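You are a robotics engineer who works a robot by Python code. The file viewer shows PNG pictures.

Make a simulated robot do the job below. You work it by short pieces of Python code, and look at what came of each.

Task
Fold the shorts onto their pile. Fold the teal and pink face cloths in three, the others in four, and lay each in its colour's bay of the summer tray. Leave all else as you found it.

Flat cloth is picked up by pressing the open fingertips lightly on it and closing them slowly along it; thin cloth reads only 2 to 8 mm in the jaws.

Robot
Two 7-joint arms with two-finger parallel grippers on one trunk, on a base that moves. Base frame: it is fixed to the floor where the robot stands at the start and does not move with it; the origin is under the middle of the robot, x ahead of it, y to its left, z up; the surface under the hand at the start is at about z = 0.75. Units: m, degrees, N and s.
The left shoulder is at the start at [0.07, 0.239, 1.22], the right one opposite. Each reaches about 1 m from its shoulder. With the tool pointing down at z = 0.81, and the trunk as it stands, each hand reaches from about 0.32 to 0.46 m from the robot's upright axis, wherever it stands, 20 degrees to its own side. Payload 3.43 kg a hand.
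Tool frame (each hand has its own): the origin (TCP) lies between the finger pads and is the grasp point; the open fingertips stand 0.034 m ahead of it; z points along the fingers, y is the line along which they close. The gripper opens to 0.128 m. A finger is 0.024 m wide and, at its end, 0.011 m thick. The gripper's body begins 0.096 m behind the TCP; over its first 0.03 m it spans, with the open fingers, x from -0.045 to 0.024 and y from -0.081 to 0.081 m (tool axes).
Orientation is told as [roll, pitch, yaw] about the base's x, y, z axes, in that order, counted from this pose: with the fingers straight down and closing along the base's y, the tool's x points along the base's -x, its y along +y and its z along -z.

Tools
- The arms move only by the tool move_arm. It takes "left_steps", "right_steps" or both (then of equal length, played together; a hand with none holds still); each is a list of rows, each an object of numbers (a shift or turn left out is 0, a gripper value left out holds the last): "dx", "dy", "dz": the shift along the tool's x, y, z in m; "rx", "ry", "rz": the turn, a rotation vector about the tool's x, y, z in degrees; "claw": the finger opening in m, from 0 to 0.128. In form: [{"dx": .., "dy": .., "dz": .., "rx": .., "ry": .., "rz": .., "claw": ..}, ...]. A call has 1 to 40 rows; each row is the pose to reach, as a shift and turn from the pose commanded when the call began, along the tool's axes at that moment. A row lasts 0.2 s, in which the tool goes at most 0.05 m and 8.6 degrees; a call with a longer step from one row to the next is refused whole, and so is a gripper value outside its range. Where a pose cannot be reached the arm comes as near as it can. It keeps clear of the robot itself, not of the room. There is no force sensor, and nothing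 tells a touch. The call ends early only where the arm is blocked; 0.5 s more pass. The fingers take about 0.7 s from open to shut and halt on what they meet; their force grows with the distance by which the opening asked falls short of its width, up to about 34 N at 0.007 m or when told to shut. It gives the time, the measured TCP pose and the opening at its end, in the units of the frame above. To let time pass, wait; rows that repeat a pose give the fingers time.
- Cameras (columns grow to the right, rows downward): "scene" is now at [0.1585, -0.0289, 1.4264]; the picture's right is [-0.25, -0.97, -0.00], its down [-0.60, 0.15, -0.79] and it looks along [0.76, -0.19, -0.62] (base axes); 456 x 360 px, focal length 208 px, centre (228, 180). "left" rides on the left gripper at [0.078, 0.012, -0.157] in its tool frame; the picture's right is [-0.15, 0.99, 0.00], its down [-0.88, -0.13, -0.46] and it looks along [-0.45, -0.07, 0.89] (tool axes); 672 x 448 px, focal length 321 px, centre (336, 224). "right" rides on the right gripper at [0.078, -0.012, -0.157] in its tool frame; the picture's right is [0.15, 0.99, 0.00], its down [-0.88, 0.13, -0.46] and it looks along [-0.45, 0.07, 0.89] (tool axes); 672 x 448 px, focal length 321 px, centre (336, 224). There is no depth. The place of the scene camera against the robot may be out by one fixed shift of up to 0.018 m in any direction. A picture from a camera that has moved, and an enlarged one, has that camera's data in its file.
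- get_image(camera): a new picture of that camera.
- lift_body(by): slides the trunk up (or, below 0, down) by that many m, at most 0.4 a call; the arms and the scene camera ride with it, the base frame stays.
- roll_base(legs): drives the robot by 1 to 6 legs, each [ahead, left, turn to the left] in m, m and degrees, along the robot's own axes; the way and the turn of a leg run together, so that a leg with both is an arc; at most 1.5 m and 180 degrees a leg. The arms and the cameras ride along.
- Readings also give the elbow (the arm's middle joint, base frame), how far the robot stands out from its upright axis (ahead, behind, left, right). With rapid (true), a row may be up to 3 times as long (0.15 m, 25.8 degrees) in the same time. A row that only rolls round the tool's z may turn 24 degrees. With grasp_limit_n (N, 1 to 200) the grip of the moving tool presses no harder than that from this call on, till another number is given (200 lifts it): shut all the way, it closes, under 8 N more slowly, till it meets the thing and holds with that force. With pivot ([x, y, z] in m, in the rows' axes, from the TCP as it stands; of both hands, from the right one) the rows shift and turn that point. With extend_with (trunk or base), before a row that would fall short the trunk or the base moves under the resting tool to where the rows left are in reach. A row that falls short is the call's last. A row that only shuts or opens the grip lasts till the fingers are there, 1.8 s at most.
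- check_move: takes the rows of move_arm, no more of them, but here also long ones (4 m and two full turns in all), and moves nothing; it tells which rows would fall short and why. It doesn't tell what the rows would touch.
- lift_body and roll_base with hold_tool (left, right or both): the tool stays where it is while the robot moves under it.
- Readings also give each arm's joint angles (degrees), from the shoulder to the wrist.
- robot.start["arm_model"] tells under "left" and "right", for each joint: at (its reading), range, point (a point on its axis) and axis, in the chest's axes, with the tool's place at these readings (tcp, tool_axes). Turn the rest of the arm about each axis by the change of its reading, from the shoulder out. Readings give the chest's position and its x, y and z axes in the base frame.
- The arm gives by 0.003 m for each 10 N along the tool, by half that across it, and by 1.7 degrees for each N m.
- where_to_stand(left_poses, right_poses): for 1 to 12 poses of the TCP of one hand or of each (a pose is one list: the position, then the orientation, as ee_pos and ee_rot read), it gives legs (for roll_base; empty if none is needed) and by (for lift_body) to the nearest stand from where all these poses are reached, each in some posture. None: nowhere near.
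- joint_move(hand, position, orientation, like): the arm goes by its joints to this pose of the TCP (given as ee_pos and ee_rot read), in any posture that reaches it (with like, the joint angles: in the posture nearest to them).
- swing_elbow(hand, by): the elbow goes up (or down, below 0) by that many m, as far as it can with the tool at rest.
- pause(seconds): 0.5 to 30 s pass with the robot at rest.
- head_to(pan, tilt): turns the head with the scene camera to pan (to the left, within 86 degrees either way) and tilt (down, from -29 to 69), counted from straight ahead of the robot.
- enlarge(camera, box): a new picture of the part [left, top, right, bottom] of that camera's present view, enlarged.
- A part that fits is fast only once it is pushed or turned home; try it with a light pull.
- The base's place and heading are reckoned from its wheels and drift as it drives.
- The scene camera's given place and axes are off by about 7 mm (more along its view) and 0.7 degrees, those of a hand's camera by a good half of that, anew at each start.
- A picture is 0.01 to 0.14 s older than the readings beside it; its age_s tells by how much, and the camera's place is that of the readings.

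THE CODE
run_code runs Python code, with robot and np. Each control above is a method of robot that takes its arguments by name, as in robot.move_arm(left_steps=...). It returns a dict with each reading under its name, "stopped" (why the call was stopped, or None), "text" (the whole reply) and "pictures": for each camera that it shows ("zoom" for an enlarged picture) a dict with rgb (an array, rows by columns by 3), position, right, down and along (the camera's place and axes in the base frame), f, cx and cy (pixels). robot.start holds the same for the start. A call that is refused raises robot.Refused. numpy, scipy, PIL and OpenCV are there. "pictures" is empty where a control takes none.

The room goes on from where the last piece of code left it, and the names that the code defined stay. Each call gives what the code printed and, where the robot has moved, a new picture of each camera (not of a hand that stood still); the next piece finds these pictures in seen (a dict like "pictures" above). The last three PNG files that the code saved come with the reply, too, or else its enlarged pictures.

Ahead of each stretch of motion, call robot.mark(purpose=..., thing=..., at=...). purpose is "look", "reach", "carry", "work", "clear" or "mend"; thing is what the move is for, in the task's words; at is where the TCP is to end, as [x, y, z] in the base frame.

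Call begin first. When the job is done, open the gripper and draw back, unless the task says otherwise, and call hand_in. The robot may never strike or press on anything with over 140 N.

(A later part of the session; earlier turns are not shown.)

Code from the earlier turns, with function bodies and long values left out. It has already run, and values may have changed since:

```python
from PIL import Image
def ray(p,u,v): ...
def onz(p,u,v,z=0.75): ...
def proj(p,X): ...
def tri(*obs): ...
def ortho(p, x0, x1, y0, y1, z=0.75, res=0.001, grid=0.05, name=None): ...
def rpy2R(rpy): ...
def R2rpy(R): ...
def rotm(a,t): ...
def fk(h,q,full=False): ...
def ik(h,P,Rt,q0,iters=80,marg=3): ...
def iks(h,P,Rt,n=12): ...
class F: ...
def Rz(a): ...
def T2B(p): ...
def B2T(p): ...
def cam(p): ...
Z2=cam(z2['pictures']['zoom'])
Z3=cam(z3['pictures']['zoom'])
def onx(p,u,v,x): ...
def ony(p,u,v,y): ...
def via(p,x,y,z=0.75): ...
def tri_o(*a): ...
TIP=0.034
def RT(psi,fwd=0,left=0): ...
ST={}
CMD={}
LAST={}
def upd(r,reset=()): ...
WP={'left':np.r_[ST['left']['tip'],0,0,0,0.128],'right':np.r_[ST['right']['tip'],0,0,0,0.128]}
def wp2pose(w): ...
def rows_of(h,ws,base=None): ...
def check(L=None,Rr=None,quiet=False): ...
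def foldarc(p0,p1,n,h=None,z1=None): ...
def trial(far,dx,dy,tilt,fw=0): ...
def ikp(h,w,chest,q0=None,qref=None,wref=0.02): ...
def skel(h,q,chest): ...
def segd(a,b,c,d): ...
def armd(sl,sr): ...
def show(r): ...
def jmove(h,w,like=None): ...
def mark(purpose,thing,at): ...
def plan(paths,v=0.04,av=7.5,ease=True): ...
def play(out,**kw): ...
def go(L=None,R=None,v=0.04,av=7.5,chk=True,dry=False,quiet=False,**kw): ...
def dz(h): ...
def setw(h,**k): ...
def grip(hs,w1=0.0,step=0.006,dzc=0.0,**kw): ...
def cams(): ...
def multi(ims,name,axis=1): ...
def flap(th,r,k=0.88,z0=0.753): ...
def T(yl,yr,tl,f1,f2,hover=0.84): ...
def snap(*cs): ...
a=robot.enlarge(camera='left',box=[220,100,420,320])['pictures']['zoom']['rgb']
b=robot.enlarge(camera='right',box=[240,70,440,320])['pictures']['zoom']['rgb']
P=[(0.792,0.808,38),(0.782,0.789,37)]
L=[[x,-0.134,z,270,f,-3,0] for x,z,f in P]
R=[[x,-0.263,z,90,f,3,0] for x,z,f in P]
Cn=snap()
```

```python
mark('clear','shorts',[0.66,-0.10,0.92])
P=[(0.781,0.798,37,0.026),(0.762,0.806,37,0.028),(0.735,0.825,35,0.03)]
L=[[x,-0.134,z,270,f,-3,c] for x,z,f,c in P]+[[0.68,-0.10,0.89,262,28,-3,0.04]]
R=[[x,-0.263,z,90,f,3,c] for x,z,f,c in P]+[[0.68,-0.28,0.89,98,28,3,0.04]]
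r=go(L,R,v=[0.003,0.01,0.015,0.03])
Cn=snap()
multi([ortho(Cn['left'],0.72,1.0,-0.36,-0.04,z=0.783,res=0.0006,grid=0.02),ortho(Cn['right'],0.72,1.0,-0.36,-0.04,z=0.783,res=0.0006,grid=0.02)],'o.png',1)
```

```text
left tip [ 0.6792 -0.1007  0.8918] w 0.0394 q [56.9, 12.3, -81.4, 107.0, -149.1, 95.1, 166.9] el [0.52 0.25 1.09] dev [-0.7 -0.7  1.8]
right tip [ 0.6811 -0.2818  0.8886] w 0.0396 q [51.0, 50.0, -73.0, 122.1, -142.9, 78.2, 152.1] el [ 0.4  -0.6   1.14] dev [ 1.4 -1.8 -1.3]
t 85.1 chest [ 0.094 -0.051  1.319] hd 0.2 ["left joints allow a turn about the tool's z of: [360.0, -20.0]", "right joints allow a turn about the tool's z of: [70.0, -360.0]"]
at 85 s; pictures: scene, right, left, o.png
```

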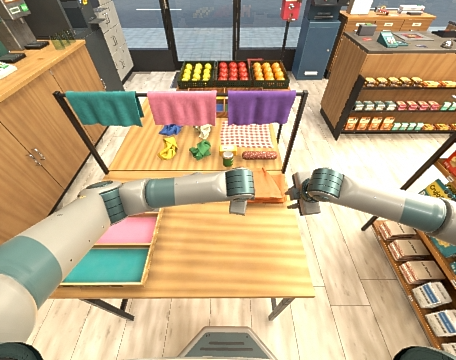

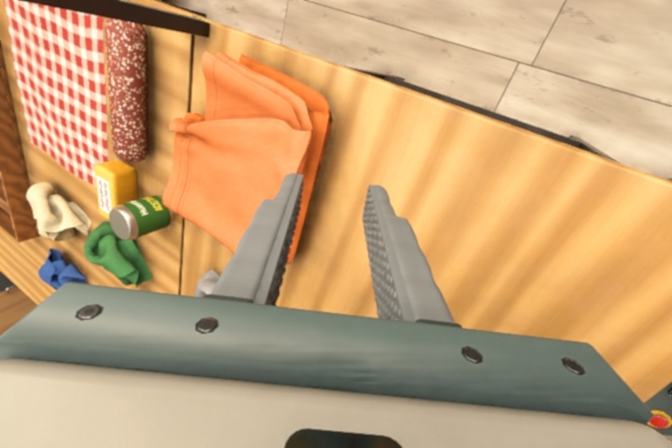

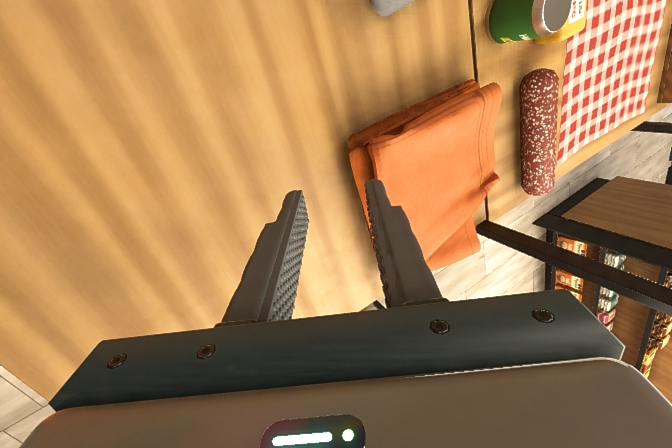

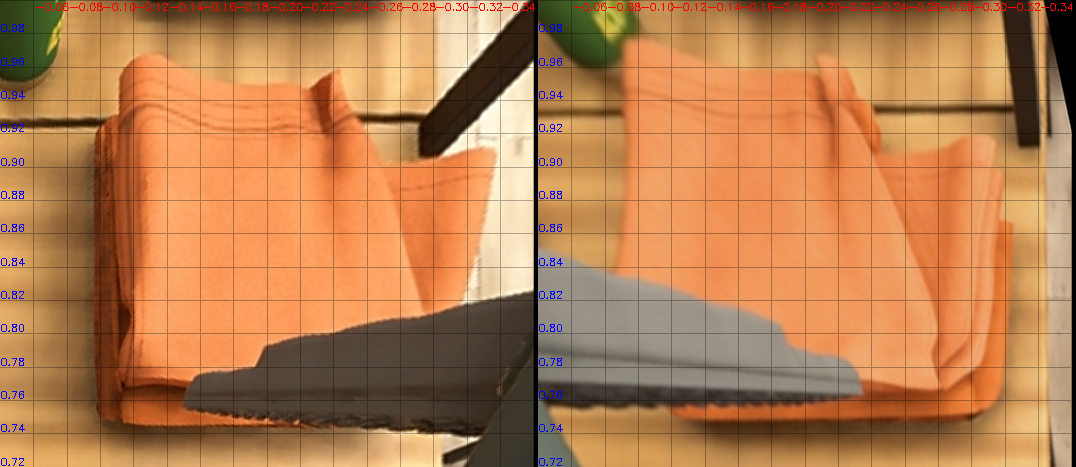

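```python
def roll(legs,**kw):
    r=robot.roll_base(legs=legs,**kw);upd(r,('left','right'))
    for h in('left','right'):
        if not kw: WP[h][:3]=ST[h]['tip'];CMD[h]=(ST[h]['p'],ST[h]['R'])
    show(r);return r
mark('reach','teal face cloth',[0.92,0.505,1.03])
r=roll([[0.03,0.29,0]])
Cn=snap();D_=Cn
ortho(Cn['scene'],0.3,1.05,-0.4,0.7,res=0.001,grid=0.05,name='o_scene.png')
zs=[robot.enlarge(camera='scene',box=b)['pictures']['zoom'] for b in ([120,75,230,150],[215,75,325,150],[300,75,410,150])]
multi([z['rgb'] for z in zs],'z.png');ZS=[cam(z) for z in zs]
Image.fromarray(robot.enlarge(camera='scene',box=[300,155,400,225])['pictures']['zoom']['rgb']).save('z2.png')
```

```text
left tip [0.7056 0.1925 0.8906] w 0.0394 q [56.9, 12.2, -81.4, 107.0, -149.1, 95.1, 167.0] el [0.55 0.54 1.09] dev [0. 0. 0.]
right tip [0.7092 0.0103 0.889 ] w 0.0396 q [51.0, 50.0, -73.0, 122.1, -142.9, 78.2, 152.1] el [ 0.43 -0.3   1.14] dev [0. 0. 0.]
t 87.3 chest [0.122 0.239 1.321] hd 0.4 []
at 87 s; pictures: scene, right, left, o_scene.png, z.png, z2.png
```

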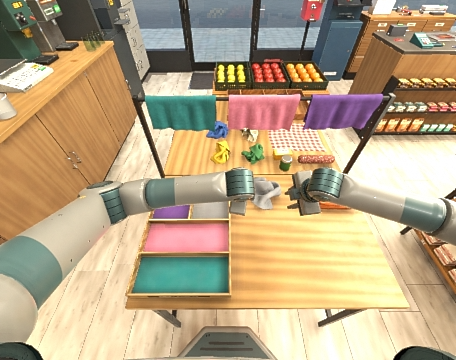

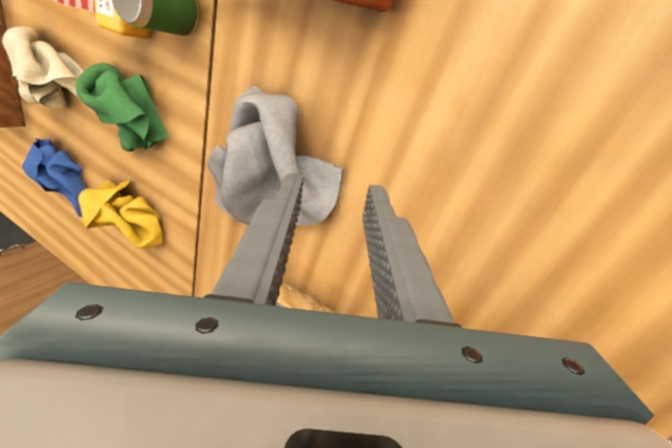

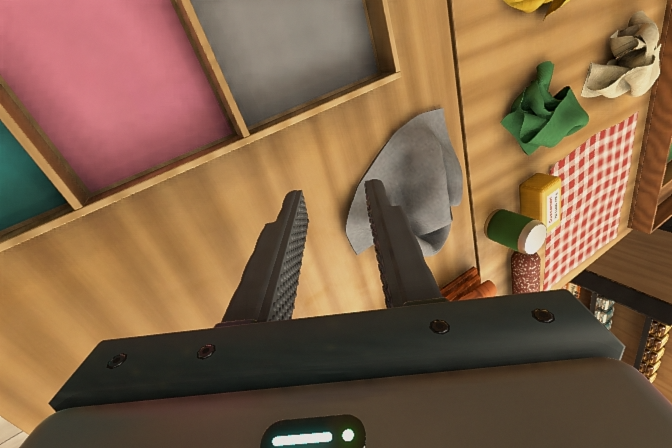

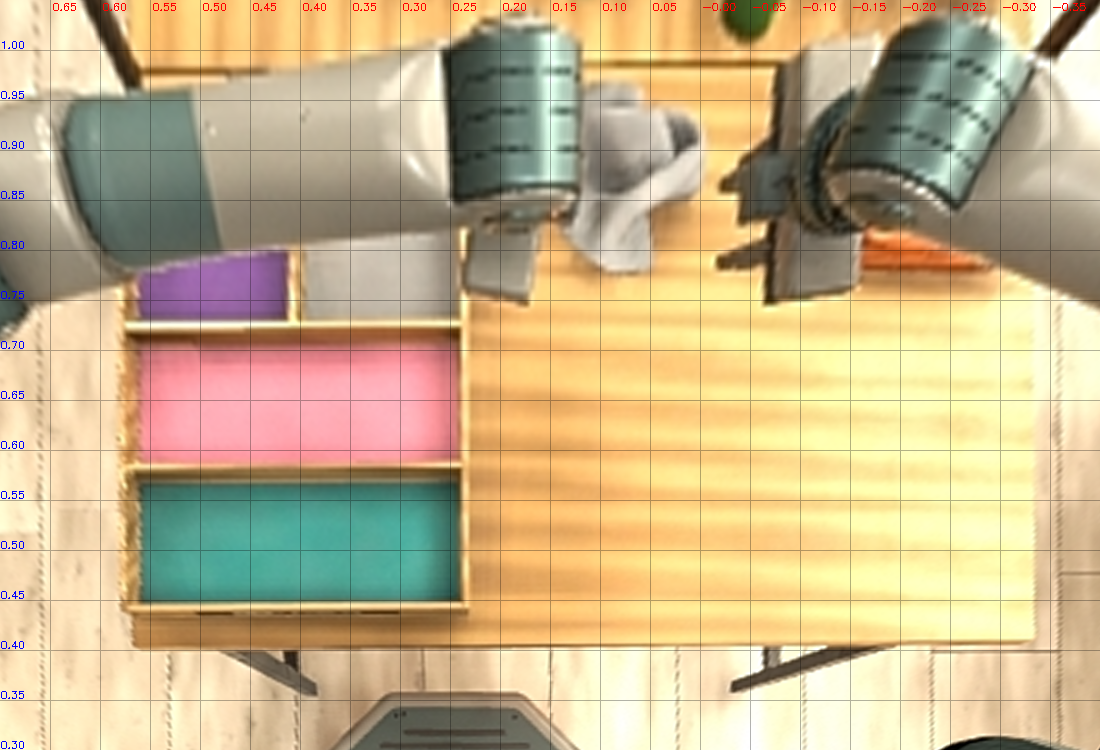

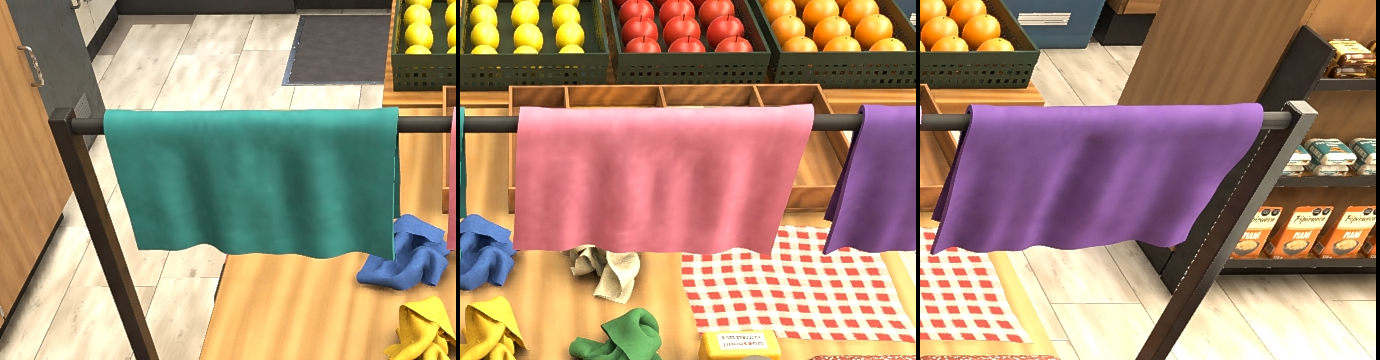

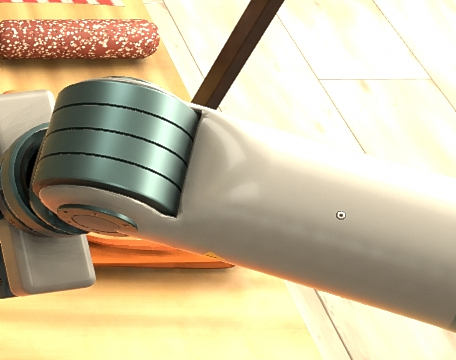

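```python
for nm,a,b in [('tealBL',(Z2,126,239),(ZS[0],137,250)),('tealBR',(Z2,383,248),(ZS[0],393,261)),('tealBackBR',(Z2,388,208),(ZS[0],399,217)),('tealTR',(Z2,359,91),(ZS[0],396,108)),
   ('pinkBL',(Z3,32,216),(ZS[1],53,249)),('pinkBR',(Z3,194,220),(ZS[1],309,259)),('purBL',(Z3,226,219),(ZS[2],13,254)),('purBR',(Z3,383,211),(ZS[2],262,246)),('postL',(Z2,25,98),(ZS[0],60,113)),('postR',(Z3,434,126),(ZS[2],381,106))]:
    print(nm,tri(a,b))
print('purBack',ony(ZS[2],12,219,-0.05))
for up in (120,130):
    L=[[0.78,0.40,0.97,270,70,-3,0.06],[0.87,0.505,0.99,270,up,-3,0.06],[0.96,0.505,1.05,270,up,-3,0.06]]
    R=[[0.78,0.19,0.97,90,70,3,0.06],[0.87,0.30,0.99,90,up,3,0.06],[0.96,0.30,1.05,90,up,3,0.06]]
    go(L,R,dry=True)
```

```text
tealBL (array([0.974 , 0.5427, 1.0277]), [array([-0.6,  2.4]), array([ 0.7, -2.2])])
tealBR (array([0.9649, 0.2954, 1.0224]), [array([-0.7,  3.1]), array([ 0.9, -3. ])])
tealBackBR (array([0.9957, 0.2904, 1.0487]), [array([-0.2,  1.1]), array([ 0.3, -0.9])])
tealTR (array([0.9909, 0.2877, 1.1595]), [array([-0.1,  1.9]), array([ 0.4, -1.7])])
pinkBL (array([0.9664, 0.2441, 1.0336]), [array([-0.2,  1.2]), array([ 0.5, -1.8])])
pinkBR (array([ 0.965 , -0.0013,  1.0254]), [array([-0.6,  2.4]), array([ 1.3, -3.6])])
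purBL (array([ 0.9568, -0.0501,  1.0342]), [array([-0.2,  1. ]), array([ 0.5, -1.4])])
purBR (array([ 0.9658, -0.2861,  1.0395]), [array([-0.8,  2.4]), array([ 1.7, -3.7])])
postL (array([0.9892, 0.579 , 1.1555]), [array([-0.1,  1.1]), array([ 0.2, -1. ])])
postR (array([ 0.981 , -0.3316,  1.1631]), [array([ 0.3, -0.7]), array([-0.6,  1.2])])
purBack [ 0.9838 -0.05    1.0531]
CHECK 20 left hand would fall short: row 4, 5, 6, 7, 8, 9, 10, 11, 12, 13, 14, 15, 16, 17, 18, 19, 20 (row 4: joint 5, 7 at its end (1 is at the shoulder); short by 0.022 m and 5.0 degrees; another posture of the arm reaches the last pose; with extend_with the robot looks for a place from which the rows are in reach)
right hand would fall short: row 4, 5, 6, 7, 8, 9, 10, 11, 12, 13, 14, 15, 16, 17, 18, 19, 20 (row 4: joint 5, 7 at its end (1 is at the shoulder); short by 0.016 m and 4.0 degrees; the last pose is in reach with the trunk moved by -0.2 m; with extend_with the robot looks for a place from which the rows are in reach)
CHECK 21 left hand would fall short: row 4, 5, 6, 7, 8, 9, 10, 11, 12, 13, 14, 15, 16, 17, 18, 19, 20, 21 (row 4: joint 5, 7 at its end (1 is at the shoulder); short by 0.023 m and 5.0 degrees; another posture of the arm reaches the last pose; with extend_with the robot looks for a place from which the rows are in reach)
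right hand would fall short: row 4, 5, 6, 7, 8, 9, 10, 11, 12, 13, 14, 15, 16, 17, 18, 19, 20, 21 (row 4: joint 5, 7 at its end (1 is at the shoulder); short by 0.019 m and 4.0 degrees; the last pose is in reach with the trunk moved by -0.25 m; with extend_with the robot looks for a place from which the rows are in reach)
at 87 s; pictures: scene
```

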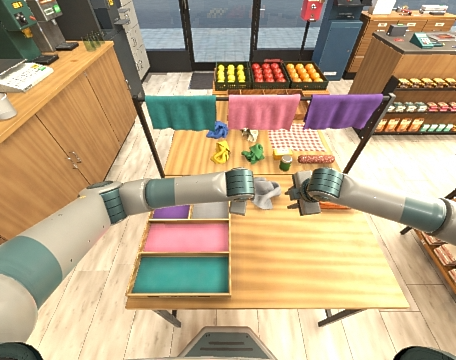

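```python
chest=B2T(LAST['chest position'])
qf=np.array([40,40,-60,80,0,-60,0.])
def both(wl,wr,chest,ref=qf,pr=True):
    ql,el=ikp('left',wl,chest,qref=ref);qr,er=ikp('right',wr,chest,qref=ref)
    sl,sr=skel('left',ql,chest),skel('right',qr,chest)
    if pr: print(np.round(ql),round(el,2),np.round(sl[1],2),np.round(sl[2],2),'|',np.round(qr),round(er,2),np.round(sr[1],2),'d',round(armd(sl,sr),3))
    return ql,qr
for cz in (1.32,1.22,1.17):
    print(cz);c=np.r_[chest[:2],cz]
    both([0.87,0.505,0.99,-90,125,-3],[0.87,0.30,0.99,90,125,3],c)
    both([0.965,0.505,1.05,-90,125,-3],[0.965,0.30,1.05,90,125,3],c)
    both([0.965,0.215,1.05,-90,125,-3],[0.965,0.01,1.05,90,125,3],c)
    both([0.50,0.17,1.0,-90,30,0],[0.50,-0.04,1.0,90,30,0],c)
    both([0.47,0.17,0.75,-90,0,0],[0.47,-0.04,0.75,90,0,0],c)
    both([0.55,0.17,0.765,-90,45,0],[0.55,-0.04,0.765,90,45,0],c)
    both([0.62,0.17,0.765,-90,-40,0],[0.62,-0.04,0.765,90,-40,0],c)
    both([0.48,0.51,0.765,0,0,-10],[0.48,0.31,0.765,0,0,10],c)
```

```text
1.32
[ 36.  33. -75.  69. -97. -73.  55.] 0.0 [0.42 0.68 1.02] [0.65 0.52 0.84] | [ 40.  -2. -82.  47. -93. -78.  40.] 0.01 [0.47 0.05 1.  ] d 0.219
[ 47.  28. -76.  58. -94. -67.  60.] 0.0 [0.48 0.65 1.06] [0.74 0.52 0.9 ] | [ 51.  -9. -82.  30. -89. -72.  50.] 0.01 [0.51 0.1  1.06] d 0.219
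[ 50.  -3. -82.  39. -88. -72.  47.] 0.01 [0.52 0.43 1.05] [0.74 0.23 0.9 ] | [ 47.  25. -77.  59. -93. -67.  57.] 0.0 [ 0.49 -0.15  1.05] d 0.219
[  82.   -6. -102.  134.   57. -111.   47.] 0.01 [0.61 0.41 1.25] [0.37 0.17 1.23] | [ 35.  62. -44. 140.  56. -91. -28.] 11.54 [ 0.33 -0.37  1.16] d 0.26
[ 40.   8. -87. 106.  41. -99.   3.] 0.0 [0.47 0.51 0.99] [0.47 0.17 1.02] | [ 26.  55. -69. 126.  44. -83. -23.] 0.0 [ 0.32 -0.33  1.09] d 0.21
[ 18.   8. -83. 108. -25. -96. -11.] 0.0 [0.33 0.5  0.91] [0.36 0.17 0.96] | [ 11.  57. -72. 127. -20. -67.  -2.] 0.0 [ 0.25 -0.34  1.07] d 0.21
[  56.  -16.  -65.   21.   69. -104.  -55.] 0.02 [0.53 0.34 1.1 ] [0.79 0.17 0.97] | [  51.   28.  -70.   59.   80. -108.  -60.] 0.0 [ 0.5  -0.17  1.08] d 0.21
[ 22.  59. -60. 125.  52. -74.  59.] 0.0 [0.29 0.83 1.1 ] [0.48 0.56 1.03] | [ 39.  14. -82. 112.  41. -91.  90.] 0.0 [ 0.46 -0.07  0.99] d 0.245
1.22
[ 38.  40. -70.  87. -91. -66.  43.] 0.0 [0.41 0.73 0.95] [0.65 0.52 0.84] | [ 44.   5. -80.  70. -86. -74.  23.] 0.0 [ 0.49 -0.    0.92] d 0.219
[ 49.  35. -71.  76. -87. -59.  47.] 0.0 [0.47 0.7  0.99] [0.74 0.52 0.9 ] | [ 55.   1. -79.  57. -80. -68.  30.] 0.0 [0.54 0.03 0.98] d 0.219
[ 54.   5. -79.  62. -80. -67.  30.] 0.0 [0.54 0.49 0.97] [0.74 0.23 0.9 ] | [ 50.  32. -72.  76. -85. -60.  43.] 0.0 [ 0.48 -0.2   0.99] d 0.219
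[  93.   -6.  -90.  136.   73. -111.   49.] 0.01 [0.61 0.4  1.25] [0.37 0.17 1.23] | [  63.   62.  -46.  140.   82. -103.  -21.] 12.12 [ 0.39 -0.37  1.14] d 0.245
[  52.    7.  -88.  116.   55. -104.   15.] 0.0 [0.53 0.5  0.96] [0.47 0.17 1.02] | [ 33.  59. -64. 137.  54. -93. -19.] 0.0 [ 0.34 -0.35  1.02] d 0.21
[  23.    5.  -81.  121.  -22. -111.  -18.] 0.0 [0.36 0.48 0.83] [0.36 0.17 0.96] | [ 16.  61. -70. 140. -12. -75.  -6.] 1.57 [ 0.26 -0.36  1.  ] d 0.213
[  61.   -5.  -74.   49.   89. -109.  -35.] 0.01 [0.56 0.41 1.02] [0.79 0.17 0.97] | [  60.   35.  -77.   73.   93. -111.  -50.] 0.0 [ 0.51 -0.22  1.05] d 0.21
[ 28.  63. -55. 136.  61. -83.  64.] 0.0 [0.31 0.85 1.04] [0.48 0.56 1.03] | [ 50.  13. -83. 122.  53. -97. 101.] 0.0 [ 0.52 -0.06  0.95] d 0.245
1.17
[ 39.  42. -67.  94. -86. -62.  37.] 0.0 [0.41 0.75 0.92] [0.65 0.52 0.84] | [ 47.   7. -78.  78. -82. -72.  16.] 0.0 [ 0.51 -0.02  0.88] d 0.219
[ 51.  37. -68.  82. -82. -55.  41.] 0.0 [0.48 0.72 0.95] [0.74 0.52 0.9 ] | [ 57.   3. -78.  65. -75. -67.  23.] 0.0 [0.55 0.01 0.95] d 0.219
[ 57.   7. -77.  69. -75. -66.  23.] 0.0 [0.55 0.5  0.94] [0.74 0.23 0.9 ] | [ 52.  34. -69.  83. -80. -57.  37.] 0.0 [ 0.49 -0.22  0.95] d 0.219
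[  99.   -5.  -84.  135.   81. -110.   48.] 0.01 [0.6  0.41 1.24] [0.37 0.17 1.23] | [  76.   62.  -48.  140.   92. -107.  -17.] 11.16 [ 0.41 -0.36  1.14] d 0.253
[  59.    6.  -87.  120.   63. -104.   20.] 0.0 [0.56 0.49 0.95] [0.47 0.17 1.02] | [ 39.  60. -62. 140.  63. -97. -17.] 0.94 [ 0.35 -0.35  0.99] d 0.211
[  13.   -2.  -68.  126.  -33. -111.  -38.] 0.01 [0.29 0.44 0.76] [0.36 0.17 0.96] | [ 27.  64. -78. 140.  -8. -73.  -3.] 5.55 [ 0.29 -0.37  0.98] d 0.224
[  65.   -3.  -75.   55.   95. -110.  -29.] 0.01 [0.58 0.43 1.  ] [0.79 0.17 0.97] | [  67.   37.  -81.   78.  100. -111.  -46.] 0.0 [ 0.52 -0.23  1.04] d 0.21
[ 33.  64. -52. 140.  68. -88.  67.] 0.14 [0.32 0.85 1.  ] [0.48 0.56 1.03] | [ 57.  12. -83. 125.  60. -98. 107.] 0.0 [ 0.55 -0.06  0.95] d 0.245
at 87 s; pictures: none, as the robot has not moved
```

```python
wl=[0.85,0.51,1.035,-90,122,-3];wr=[0.85,0.305,1.035,90,122,3]
ql,qr=both(wl,wr,chest)
for h,q1,o in(('left',ql,skel('right',ST['right']['q'],chest)),('right',qr,skel('left',ql,chest))):
    for t in np.linspace(0,1,11):
        q=np.array(ST[h]['q'])*(1-t)+q1*t;s=skel(h,q,chest)
        print(h,round(t,2),np.round(s[4],2),np.round(s[2],2),np.round(s[1],2),round(segd(s[3],s[4],o[2],o[4]),2))
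```

```text
[ 34.  39. -72.  85. -92. -68.  45.] 0.0 [0.39 0.73 1.04] [0.62 0.52 0.89] | [ 40.   3. -81.  67. -87. -75.  26.] 0.0 [0.47 0.01 1.  ] d 0.219
left 0.0 [0.71 0.19 0.9 ] [0.58 0.2  1.13] [0.55 0.54 1.09] 0.18
left 0.1 [0.69 0.15 0.87] [0.59 0.23 1.11] [0.54 0.56 1.08] 0.15
left 0.2 [0.69 0.12 0.86] [0.61 0.25 1.08] [0.52 0.58 1.07] 0.12
left 0.3 [0.69 0.09 0.87] [0.62 0.28 1.06] [0.51 0.6  1.06] 0.09
left 0.4 [0.7  0.09 0.9 ] [0.63 0.31 1.03] [0.49 0.62 1.05] 0.08
left 0.5 [0.73 0.1  0.93] [0.64 0.34 1.01] [0.48 0.64 1.05] 0.1
left 0.6 [0.77 0.14 0.96] [0.64 0.37 0.98] [0.46 0.66 1.04] 0.16
left 0.7 [0.81 0.2  0.99] [0.64 0.41 0.96] [0.45 0.68 1.04] 0.24
left 0.8 [0.84 0.29 1.01] [0.64 0.45 0.93] [0.43 0.69 1.04] 0.33
left 0.9 [0.86 0.39 1.03] [0.63 0.48 0.91] [0.41 0.71 1.04] 0.43
left 1.0 [0.85 0.51 1.04] [0.62 0.52 0.89] [0.39 0.73 1.04] 0.51
right 0.0 [0.71 0.01 0.9 ] [ 0.58 -0.01  1.13] [ 0.43 -0.31  1.14] 0.51
right 0.1 [0.71 0.1  0.88] [0.6  0.02 1.11] [ 0.44 -0.28  1.12] 0.42
right 0.2 [0.71 0.19 0.88] [0.61 0.04 1.08] [ 0.45 -0.25  1.1 ] 0.33
right 0.3 [0.72 0.27 0.9 ] [0.63 0.07 1.05] [ 0.46 -0.23  1.08] 0.25
right 0.4 [0.73 0.33 0.93] [0.63 0.1  1.02] [ 0.47 -0.19  1.07] 0.19
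right 0.5 [0.75 0.37 0.97] [0.64 0.13 1.  ] [ 0.48 -0.16  1.05] 0.14
right 0.6 [0.78 0.39 1.  ] [0.64 0.16 0.97] [ 0.48 -0.13  1.04] 0.12
right 0.7 [0.81 0.39 1.03] [0.64 0.19 0.95] [ 0.48 -0.1   1.02] 0.12
right 0.8 [0.83 0.37 1.04] [0.64 0.22 0.93] [ 0.48 -0.06  1.01] 0.14
right 0.9 [0.85 0.34 1.04] [0.63 0.26 0.91] [ 0.48 -0.03  1.  ] 0.17
right 1.0 [0.85 0.3  1.04] [0.62 0.29 0.89] [0.47 0.01 1.  ] 0.21
at 87 s; pictures: none, as the robot has not moved
```

```python
mark('reach','teal face cloth',[0.82,0.51,1.017])
try:
    jmove('left',wl,ql)
    mark('reach','teal face cloth',[0.82,0.305,1.017])
    jmove('right',wr,qr)
except robot.Refused as e: print('REF',e)
```

```text
REF it found no way there; nothing moved
at 87 s; pictures: scene
```

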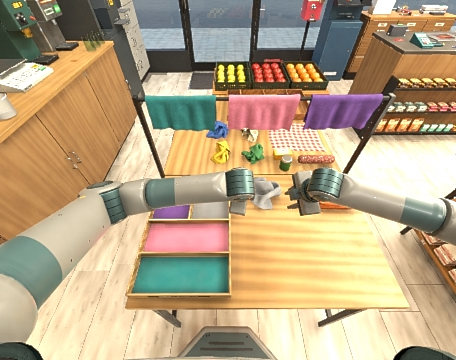

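```python
mark('reach','teal face cloth',[0.82,0.51,1.017])
r=go(L=[[0.76,0.36,0.94,255,35,-20,0.07]])
for t in np.linspace(0,1,6):
    q=np.array(ST['left']['q'])*(1-t)+ql*t;s=skel('left',q,chest);print(round(t,2),np.round(s[4],2),np.round(s[2],2))
try:
    jmove('left',wl,ql)
except robot.Refused as e: print('REF',e)
```

```text
left tip [0.7613 0.3624 0.9402] w 0.0696 q [57.4, 44.2, -75.7, 117.6, -140.7, 61.3, 144.4] el [0.47 0.76 1.15] dev [1.3 2.5 0.1]
right tip [0.7078 0.0131 0.8893] w 0.0396 q [51.0, 50.0, -73.0, 122.1, -142.9, 78.1, 152.1] el [ 0.43 -0.3   1.14] dev [-1.4  2.9  0.3]
t 89.7 chest [0.122 0.242 1.32 ] hd 0.4 ["left joints allow a turn about the tool's z of: [360.0, -90.0]"]
0.0 [0.76 0.36 0.95] [0.61 0.45 1.15]
0.2 [0.75 0.28 0.95] [0.63 0.46 1.11]
0.4 [0.77 0.25 0.98] [0.64 0.47 1.05]
0.6 [0.81 0.28 1.03] [0.64 0.49 1.  ]
0.8 [0.85 0.37 1.05] [0.64 0.5  0.95]
1.0 [0.85 0.51 1.04] [0.62 0.52 0.89]
REF it found no way there; nothing moved
at 90 s; pictures: scene, right, left
```

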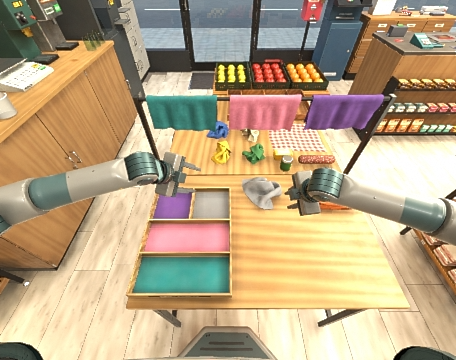

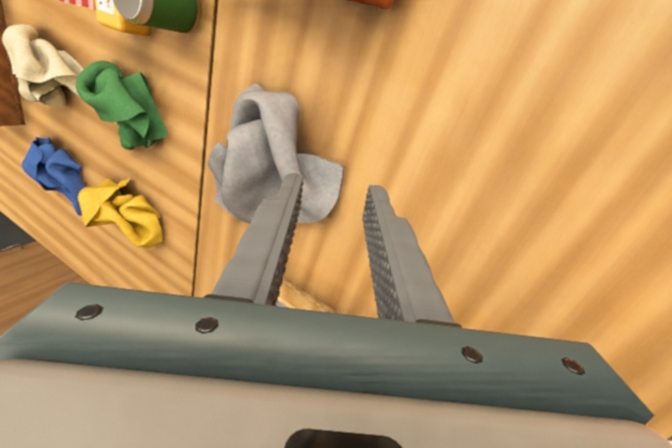

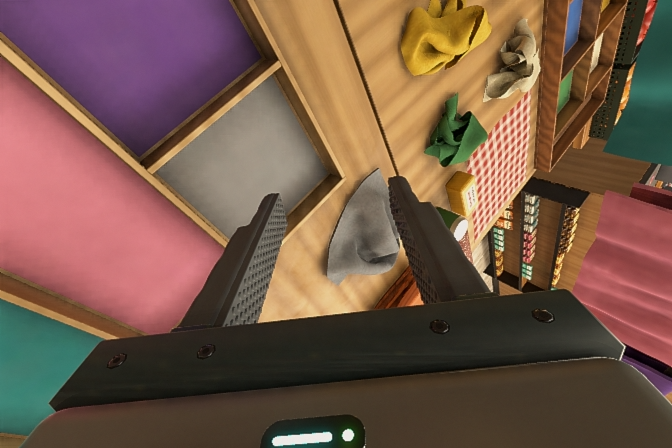

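```python
def q2wp(h,q,psi0):
    P,R=fk(h,q);P=P+chest;z=R[:,2]
    left=np.degrees(np.arcsin(z[1]));fwd=np.degrees(np.arctan2(z[0],-z[2]))
    M=RT(0,fwd,left).T@R   # = R0^T Rz R0
    psi=-np.degrees(np.arctan2(M[1,0],M[0,0]));psi=psi0+(psi-psi0+180)%360-180
    return np.r_[P+TIP*z,psi,fwd,left]
q0=np.array(ST['left']['q'])
for t in (0.8,0.7,0.62):
    qm=q0*(1-t)+ql*t;wm=q2wp('left',qm,-90);print(t,qm,wm)
    try:
        jmove('left',wm,qm);break
    except robot.Refused as e: print('REF',e)
```

```text
0.8 [  38.8186   40.4006  -72.3755   91.4134 -101.916   -41.9613   64.8894] [  0.8491   0.3731   1.0469 -74.5183 115.1812 -29.1325]
REF it found no way there; nothing moved
0.7 [  41.1413   40.8756  -72.7911   94.6867 -106.764   -29.0536   74.8283] [  0.8326   0.3187   1.0404 -71.8845 109.0328 -40.8903]
REF it found no way there; nothing moved
0.62 [  42.9994   41.2555  -73.1235   97.3054 -110.6424  -18.7275   82.7793] [  0.8157   0.2854   1.0296 -73.6242 101.0431 -48.8546]
left tip [0.8155 0.2865 1.0307] w 0.0696 q [43.7, 41.2, -73.5, 98.0, -109.1, -18.4, 81.4] el [0.43 0.74 1.08] dev [-0.1  1.3  1.3]
right tip [0.7078 0.0131 0.8894] w 0.0396 q [51.1, 50.0, -72.9, 122.1, -142.8, 78.2, 152.1] el [ 0.43 -0.3   1.14] dev [-1.4  2.9  0.4]
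t 92.4 chest [0.121 0.243 1.319] hd 0.4 []
at 92 s; pictures: scene, left
```

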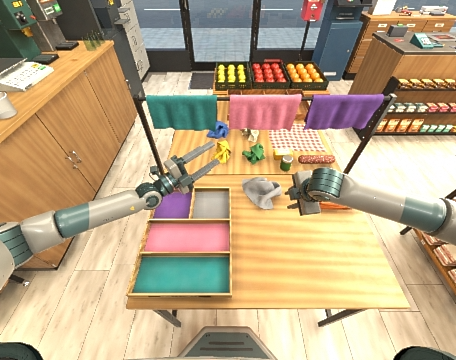

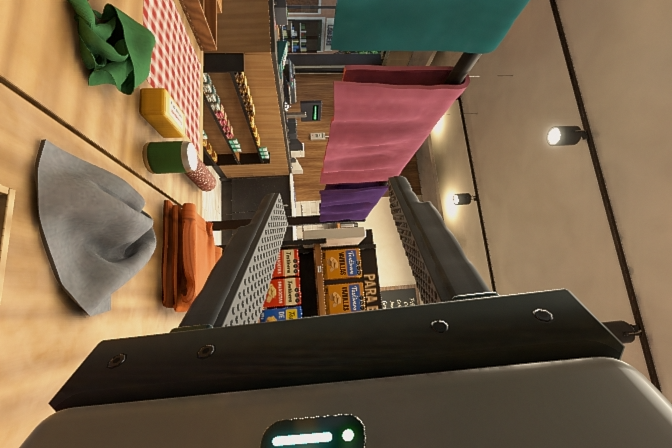

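```python
E1=cams()['left']
a=robot.enlarge(camera='left',box=[120,185,270,325])['pictures']['zoom'];b=robot.enlarge(camera='left',box=[300,30,500,230])['pictures']['zoom']
multi([a['rgb'],b['rgb']],'z.png');E1z=cam(b)
mark('reach','teal face cloth',[0.82,0.51,1.017])
WP['left'][6]=0.07
r=go(L=[np.r_[wl,0.07]])
mark('reach','teal face cloth',[0.82,0.305,1.017])
q0=np.array(ST['right']['q'])
qr_=qr.copy();qr_[:4]=[42,22,-76,85]
for t in (0.75,0.68,0.62):
    qm=q0*(1-t)+qr_*t;wm=q2wp('right',qm,90);print(t,qm,wm)
    try:
        jmove('right',wm,qm);break
    except robot.Refused as e: print('REF',e)
```

```text
left tip [0.849  0.5113 1.0342] w 0.0696 q [21.7, 33.7, -48.3, 86.0, -106.3, -52.9, 47.0] el [0.34 0.7  0.98] dev [-1.1  1.4 -0.7]
right tip [0.7078 0.0131 0.8894] w 0.0396 q [51.1, 49.9, -72.9, 122.1, -142.8, 78.2, 152.0] el [ 0.43 -0.3   1.14] dev [-1.4  2.9  0.4]
t 94.8 chest [0.12  0.243 1.319] hd 0.4 ["left joints allow a turn about the tool's z of: [250.0, -120.0]"]
0.75 [  44.275    28.975   -75.225    94.275  -101.1387  -36.926    57.2451] [  0.8198   0.271    1.1103  68.3429 123.8796  38.4064]
REF it found no way there; nothing moved
0.68 [  44.912    30.928   -75.008    96.872  -105.027   -26.1809   66.0889] [  0.7994   0.2934   1.0913  67.0866 118.4839  48.288 ]
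REF it found no way there; nothing moved
0.62 [  45.458    32.602   -74.822    99.098  -108.36    -16.9708   73.6693] [  0.7816   0.3052   1.0698  69.744  110.2886  55.6595]
REF it found no way there; nothing moved
at 95 s; pictures: scene, left, z.png
```

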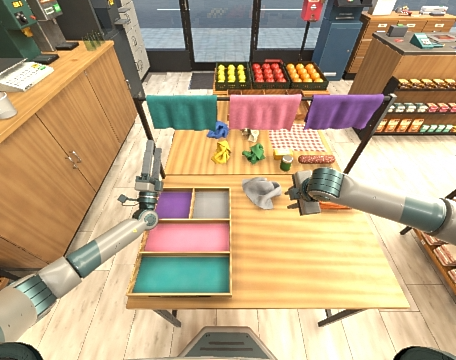

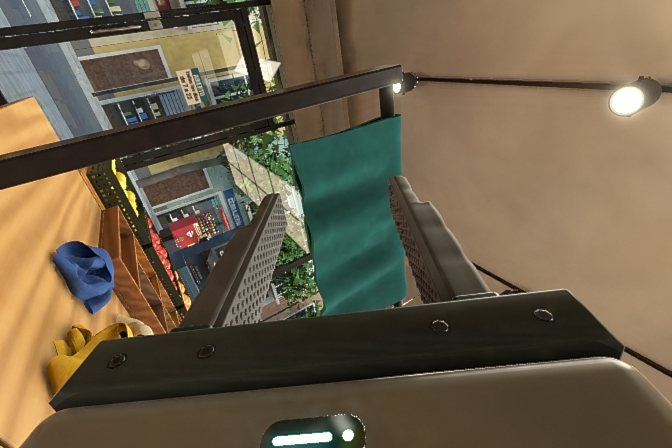

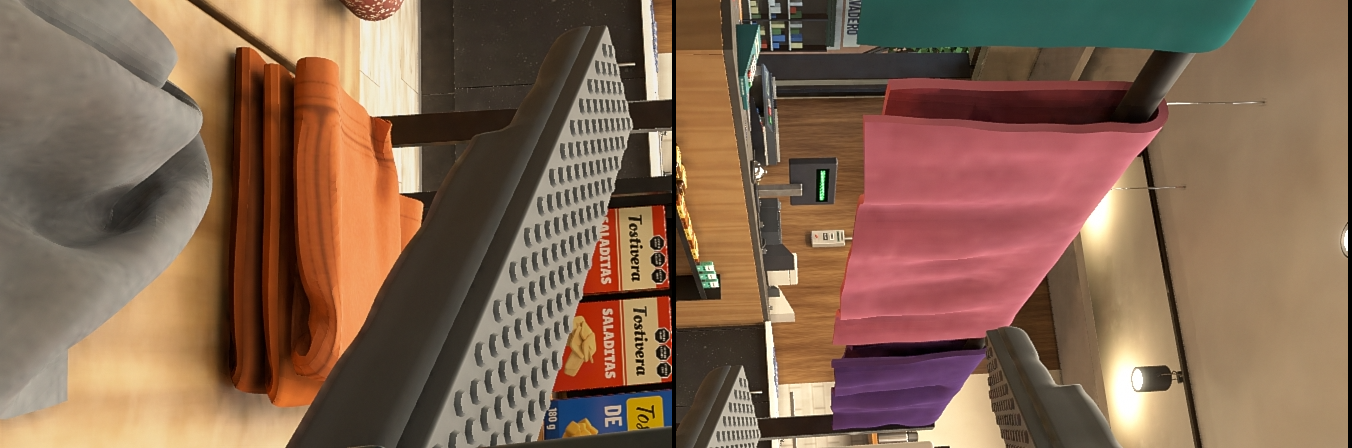

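```python
E2=cams()['left']
done=False
cands=[]
for q4 in ([45,30,-75,92],[48,38,-74,102],[46,42,-72,108],[50,45,-73,115]):
    for q5,q6,q7 in ((-110,-20,80),(-125,-18,100),(-135,-15,120),(-100,-15,100)):
        cands.append(np.r_[q4,q5,q6,q7].astype(float))
for qm in cands:
    wm=q2wp('right',qm,90)
    if wm[0]>0.86 or wm[1]>0.34 or wm[2]<0.88: print('skip',np.round(wm,2));continue
    try:
        jmove('right',wm,qm);print(qm,wm);done=True;break
    except robot.Refused as e: print('REF',qm,np.round(wm,2))
```

```text
REF [  45.   30.  -75.   92. -110.  -20.   80.] [  0.82   0.3    1.04  67.02 108.16  51.75]
REF [  45.   30.  -75.   92. -125.  -18.  100.] [  0.8    0.31   1.04  60.7  108.79  57.  ]
left tip [0.8492 0.5118 1.0339] w 0.0696 q [21.7, 33.6, -48.3, 86.0, -106.3, -53.0, 47.0] el [0.34 0.7  0.98] dev [-0.9  1.9 -0.9]
right tip [0.788  0.3222 1.0224] w 0.0396 q [46.2, 31.3, -76.5, 93.4, -129.8, -15.5, 115.6] el [ 0.47 -0.19  1.06] dev [ 0.7  1.5 -0.7]
t 98.8 chest [0.122 0.243 1.321] hd 0.4 []
[  45.   30.  -75.   92. -135.  -15.  120.] [  0.7874   0.3206   1.023   54.0796 104.3646  60.4257]
at 99 s; pictures: scene, right
```

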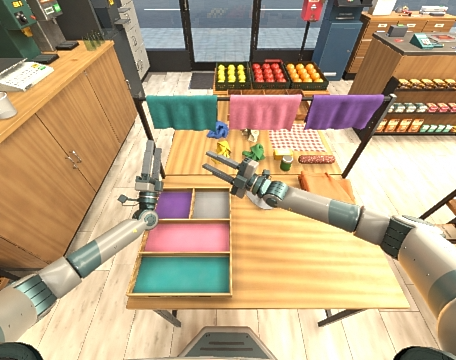

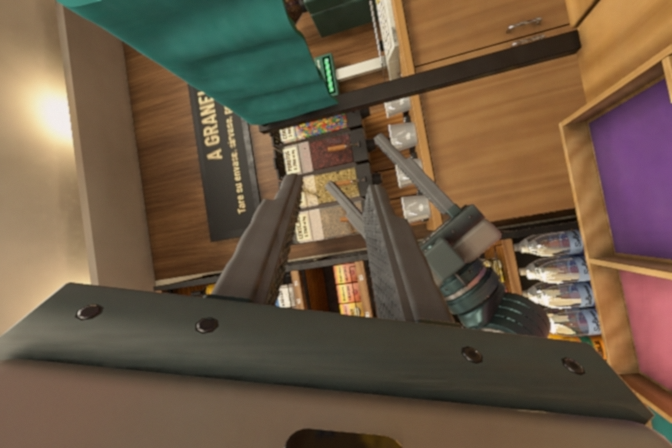

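```python
E3=cams()['right']
r=go(R=[np.r_[wr,0.06]])
Cn=snap()
a=robot.enlarge(camera='left',box=[250,90,430,270])['pictures']['zoom'];b=robot.enlarge(camera='right',box=[240,90,420,270])['pictures']['zoom']
multi([a['rgb'],b['rgb']],'z.png');ZL,ZR=cam(a),cam(b)
```

```text
left tip [0.8492 0.5131 1.0338] w 0.0696 q [21.7, 33.6, -48.3, 85.9, -106.3, -53.0, 46.9] el [0.34 0.7  0.98] dev [-0.9  3.1 -1.1]
right tip [0.8496 0.3058 1.0355] w 0.06 q [21.2, -6.1, -42.0, 68.8, -126.5, -49.2, 33.5] el [0.36 0.07 0.93] dev [-0.4  0.9  0.5]
t 102.6 chest [0.121 0.245 1.32 ] hd 0.4 ["right joints allow a turn about the tool's z of: [140.0, -20.0]"]
at 103 s; pictures: scene, right, z.png
```

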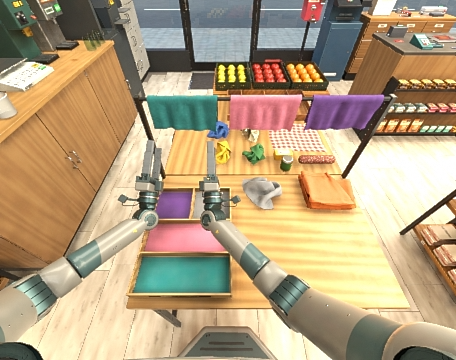

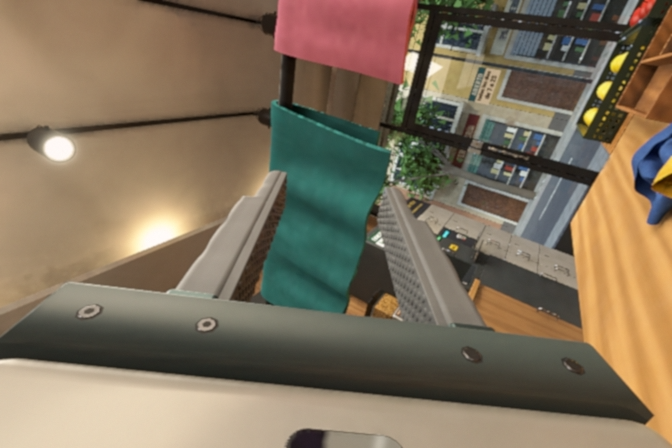

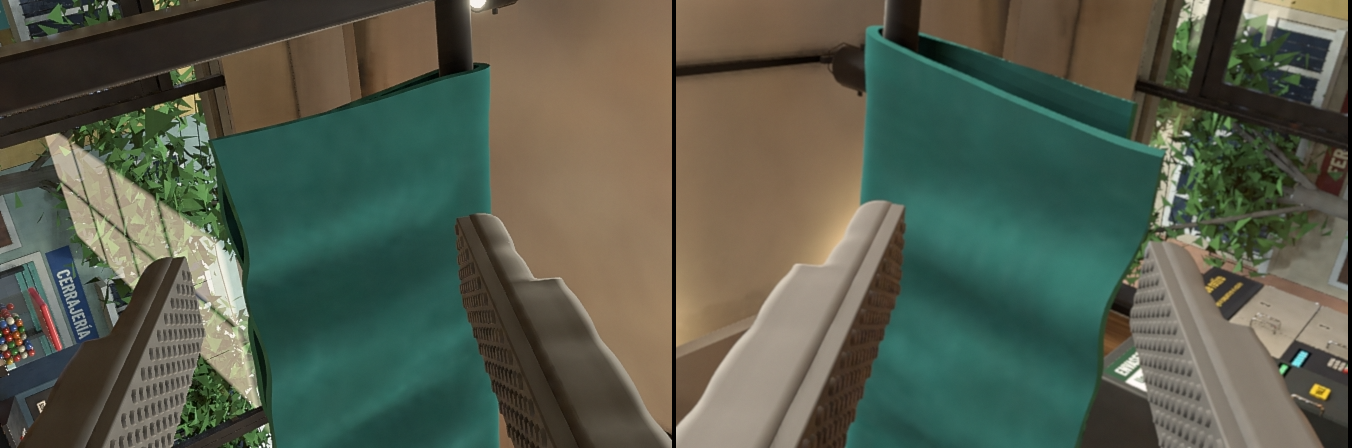

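```python
print('BL',tri((ZL,213,140),(E3,337,105)),tri((ZL,213,140),(ZS[0],137,250)))
print('BR',tri((ZR,488,153),(E1z,183,45)),tri((ZR,488,153),(ZS[0],393,261)))
print('backBR',ony(ZR,459,101,0.287),tri((ZR,459,101),(ZS[0],399,217)))
print('TR',ony(ZR,193,28,0.285))
print('pinkBL',tri((E1z,188,118),(Cn['right'],403,82)),ony(E1z,211,81,0.24))
print('pinkBL',tri((E1z,188,118),(ZS[1],53,249)))
```

```text
BL (array([0.931 , 0.5272, 1.0435]), [array([ 4.4, -0.9]), array([ 1. , -0.7])]) (array([0.94  , 0.5271, 1.0469]), [array([ 2.4, -7.7]), array([2.9, 1.5])])
BR (array([0.9246, 0.2889, 1.0332]), [array([-2.3, -0.8]), array([-2.4, -1. ])]) (array([0.9389, 0.2937, 1.0375]), [array([-0.2,  1.8]), array([ 0.6, -0.2])])
backBR [0.9711 0.287  1.0653] (array([0.9696, 0.2877, 1.0646]), [array([-0.3,  3.1]), array([ 1.2, -0.2])])
TR [0.9564 0.285  1.185 ]
pinkBL (array([0.9354, 0.2393, 1.0403]), [array([-1.1, -0.5]), array([-0.5, -0.1])]) [0.9512 0.24   1.0511]
pinkBL (array([0.9383, 0.2417, 1.0448]), [array([ 10.5, -11.1]), array([2.9, 5.5])])
at 103 s; pictures: none, as the robot has not moved
```

```python
mark('reach','teal face cloth',[0.915,0.512,1.045])
L=[[0.895,0.511,1.032,-90,125,-3,0.06],[0.943,0.511,1.064,-90,125,-3,0.06]]
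R=[[0.890,0.306,1.023,90,125,3,0.06],[0.938,0.306,1.055,90,125,3,0.06]]
r=go(L,R,v=[0.02,0.012])
def hz(bl=[230,90,450,270],br=[220,90,440,270]):
    a=robot.enlarge(camera='left',box=bl)['pictures']['zoom'];b=robot.enlarge(camera='right',box=br)['pictures']['zoom']
    multi([a['rgb'],b['rgb']],'z.png');return cam(a),cam(b)
ZL,ZR=hz()
```

```text
left tip [0.9425 0.5127 1.0631] w 0.0599 q [34.2, 27.4, -50.9, 68.2, -110.9, -53.1, 57.4] el [0.43 0.66 1.01] dev [-0.5  1.6 -0.8]
right tip [0.938  0.3058 1.0549] w 0.06 q [35.8, -9.2, -44.1, 46.5, -127.2, -56.4, 45.4] el [0.45 0.1  0.99] dev [ 0.  -0.2 -0.1]
t 105.3 chest [0.124 0.246 1.32 ] hd 0.4 ["left joints allow a turn about the tool's z of: [250.0, -110.0]", "right joints allow a turn about the tool's z of: [130.0, -80.0]"]
at 105 s; pictures: scene, right, left, z.png
```

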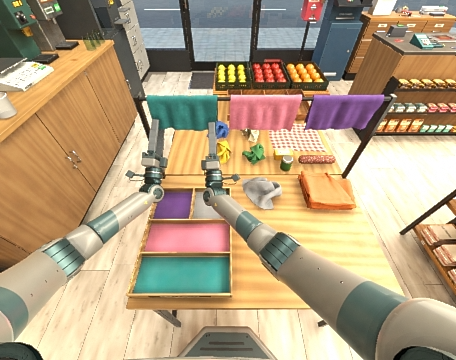

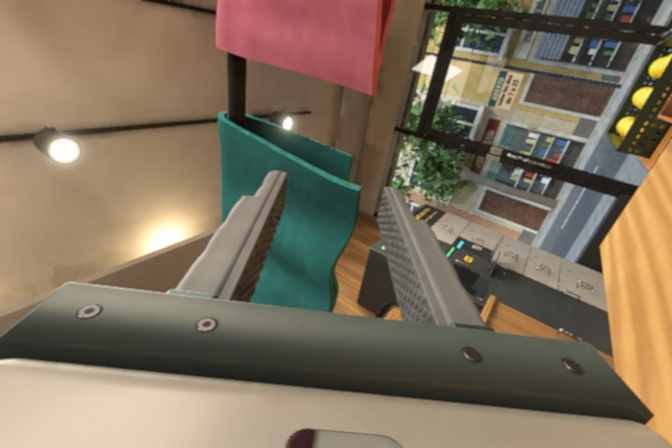

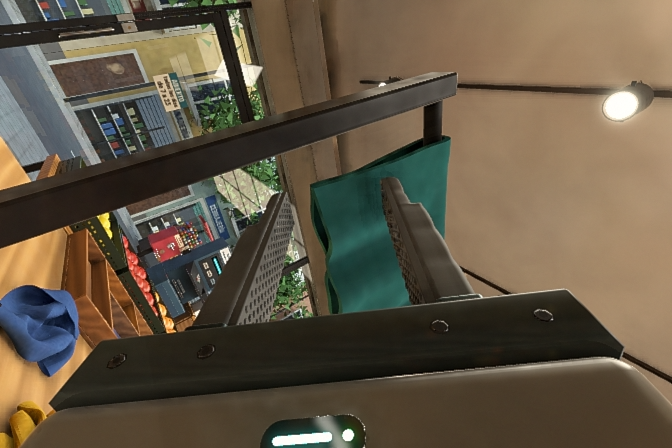

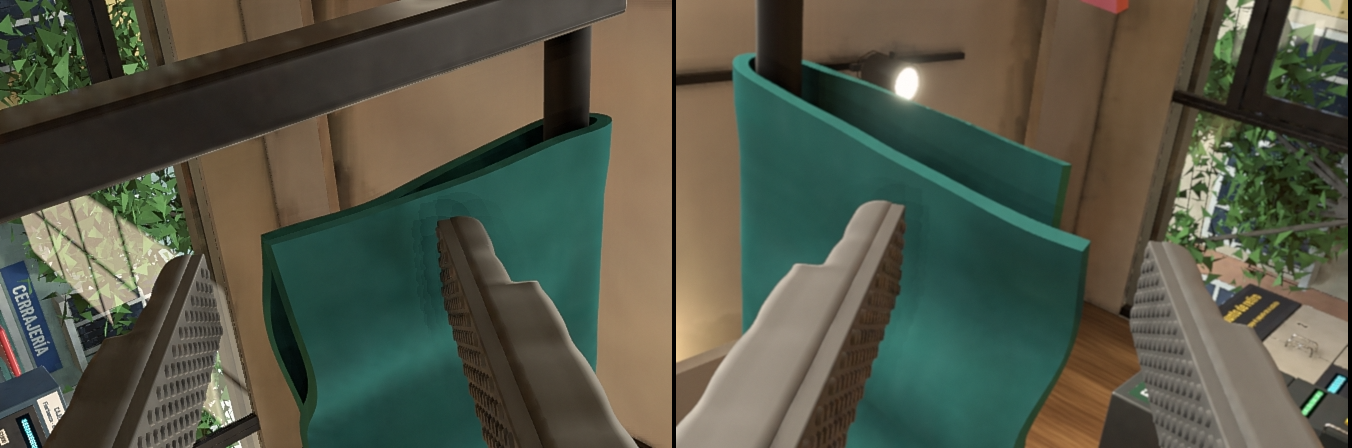

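```python
Cm=cams()
def intool(h,X):
    return np.round(ST[h]['R'].T@(X-ST[h]['tip'])*1000,1)
X,e=tri((ZL,270,240),(Cn['left'],293,143),(E3,337,105));print(X,e,intool('left',X))
X,e=tri((ZL,270,240),(Cn['left'],293,143));print(X,e,intool('left',X))
X,e=tri((ZR,410,244),(Cn['right'],390,151),(E1z,183,45));print(X,e,intool('right',X))
X,e=tri((ZR,410,244),(Cn['right'],390,151));print(X,e,intool('right',X))
X,e=tri((ZR,392,165),(Cn['right'],379,130));print('back',X,e,intool('right',X))
for h in('left','right'):
    for s_ in(-1,1):
        print(h,np.round(proj(Cm[h],ST[h]['tip']+s_*0.03*ST[h]['R'][:,1]+0.012*ST[h]['R'][:,0])),np.round(proj(Cm[h],ST[h]['tip']+s_*0.03*ST[h]['R'][:,1]-0.012*ST[h]['R'][:,0])))
```

```text
[0.9319 0.5292 1.0441] [array([ 8.8, -2.1]), array([-0.9,  0.2]), array([ 0.7, -0.7])] [ 15.6  -9.4 -20.5]
[0.9397 0.5264 1.047 ] [array([ 3.6, -3.6]), array([-1.,  1.])] [ 13.2 -11.6 -12.2]
[0.9252 0.2883 1.0336] [array([-2.5,  1.9]), array([ 0.1, -0.8]), array([-1.5, -1.1])] [ 16.3  10.  -23.6]
[0.9309 0.2905 1.0358] [array([0.6, 0.9]), array([-0.1, -0.2])] [ 14.4  11.5 -17.6]
back [0.9582 0.2837 1.0602] [array([-0.5, -1. ]), array([0.2, 0.3])] [23.   7.2 18.4]
left [288. 184.] [295. 218.]
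left [383. 171.] [386. 206.]
right [291. 173.] [288. 208.]
right [386. 186.] [379. 220.]
at 105 s; pictures: none, as the robot has not moved
```

```python
mark('work','teal face cloth',[0.915,0.512,1.045])
def closeto(d,n=5):
    out={}
    for h,dv in d.items():
        w0=WP[h].copy();w1=w0.copy();w1[:3]+=dv;w1[6]=0
        out[h]=np.array([w0+(w1-w0)*(i+1)/n for i in range(n)])
    r=play(out);show(r);return r
r=closeto({'left':[-0.002,0,0.003],'right':[-0.004,0,0.002]})
ZL,ZR=hz()
```

```text
left tip [0.9407 0.5093 1.0673] w 0.0041 q [34.1, 27.6, -50.7, 69.1, -110.7, -52.9, 56.7] el [0.42 0.66 1.01] dev [-0.2 -1.7  0.3]
right tip [0.934  0.305  1.0568] w 0.0084 q [34.9, -8.9, -43.7, 48.9, -126.7, -55.2, 43.9] el [0.45 0.09 0.99] dev [-0.1 -0.9 -0. ]
t 112.6 chest [0.124 0.246 1.32 ] hd 0.4 ["left joints allow a turn about the tool's z of: [250.0, -110.0]", "right joints allow a turn about the tool's z of: [130.0, -80.0]"]
at 113 s; pictures: scene, right, left, z.png
```

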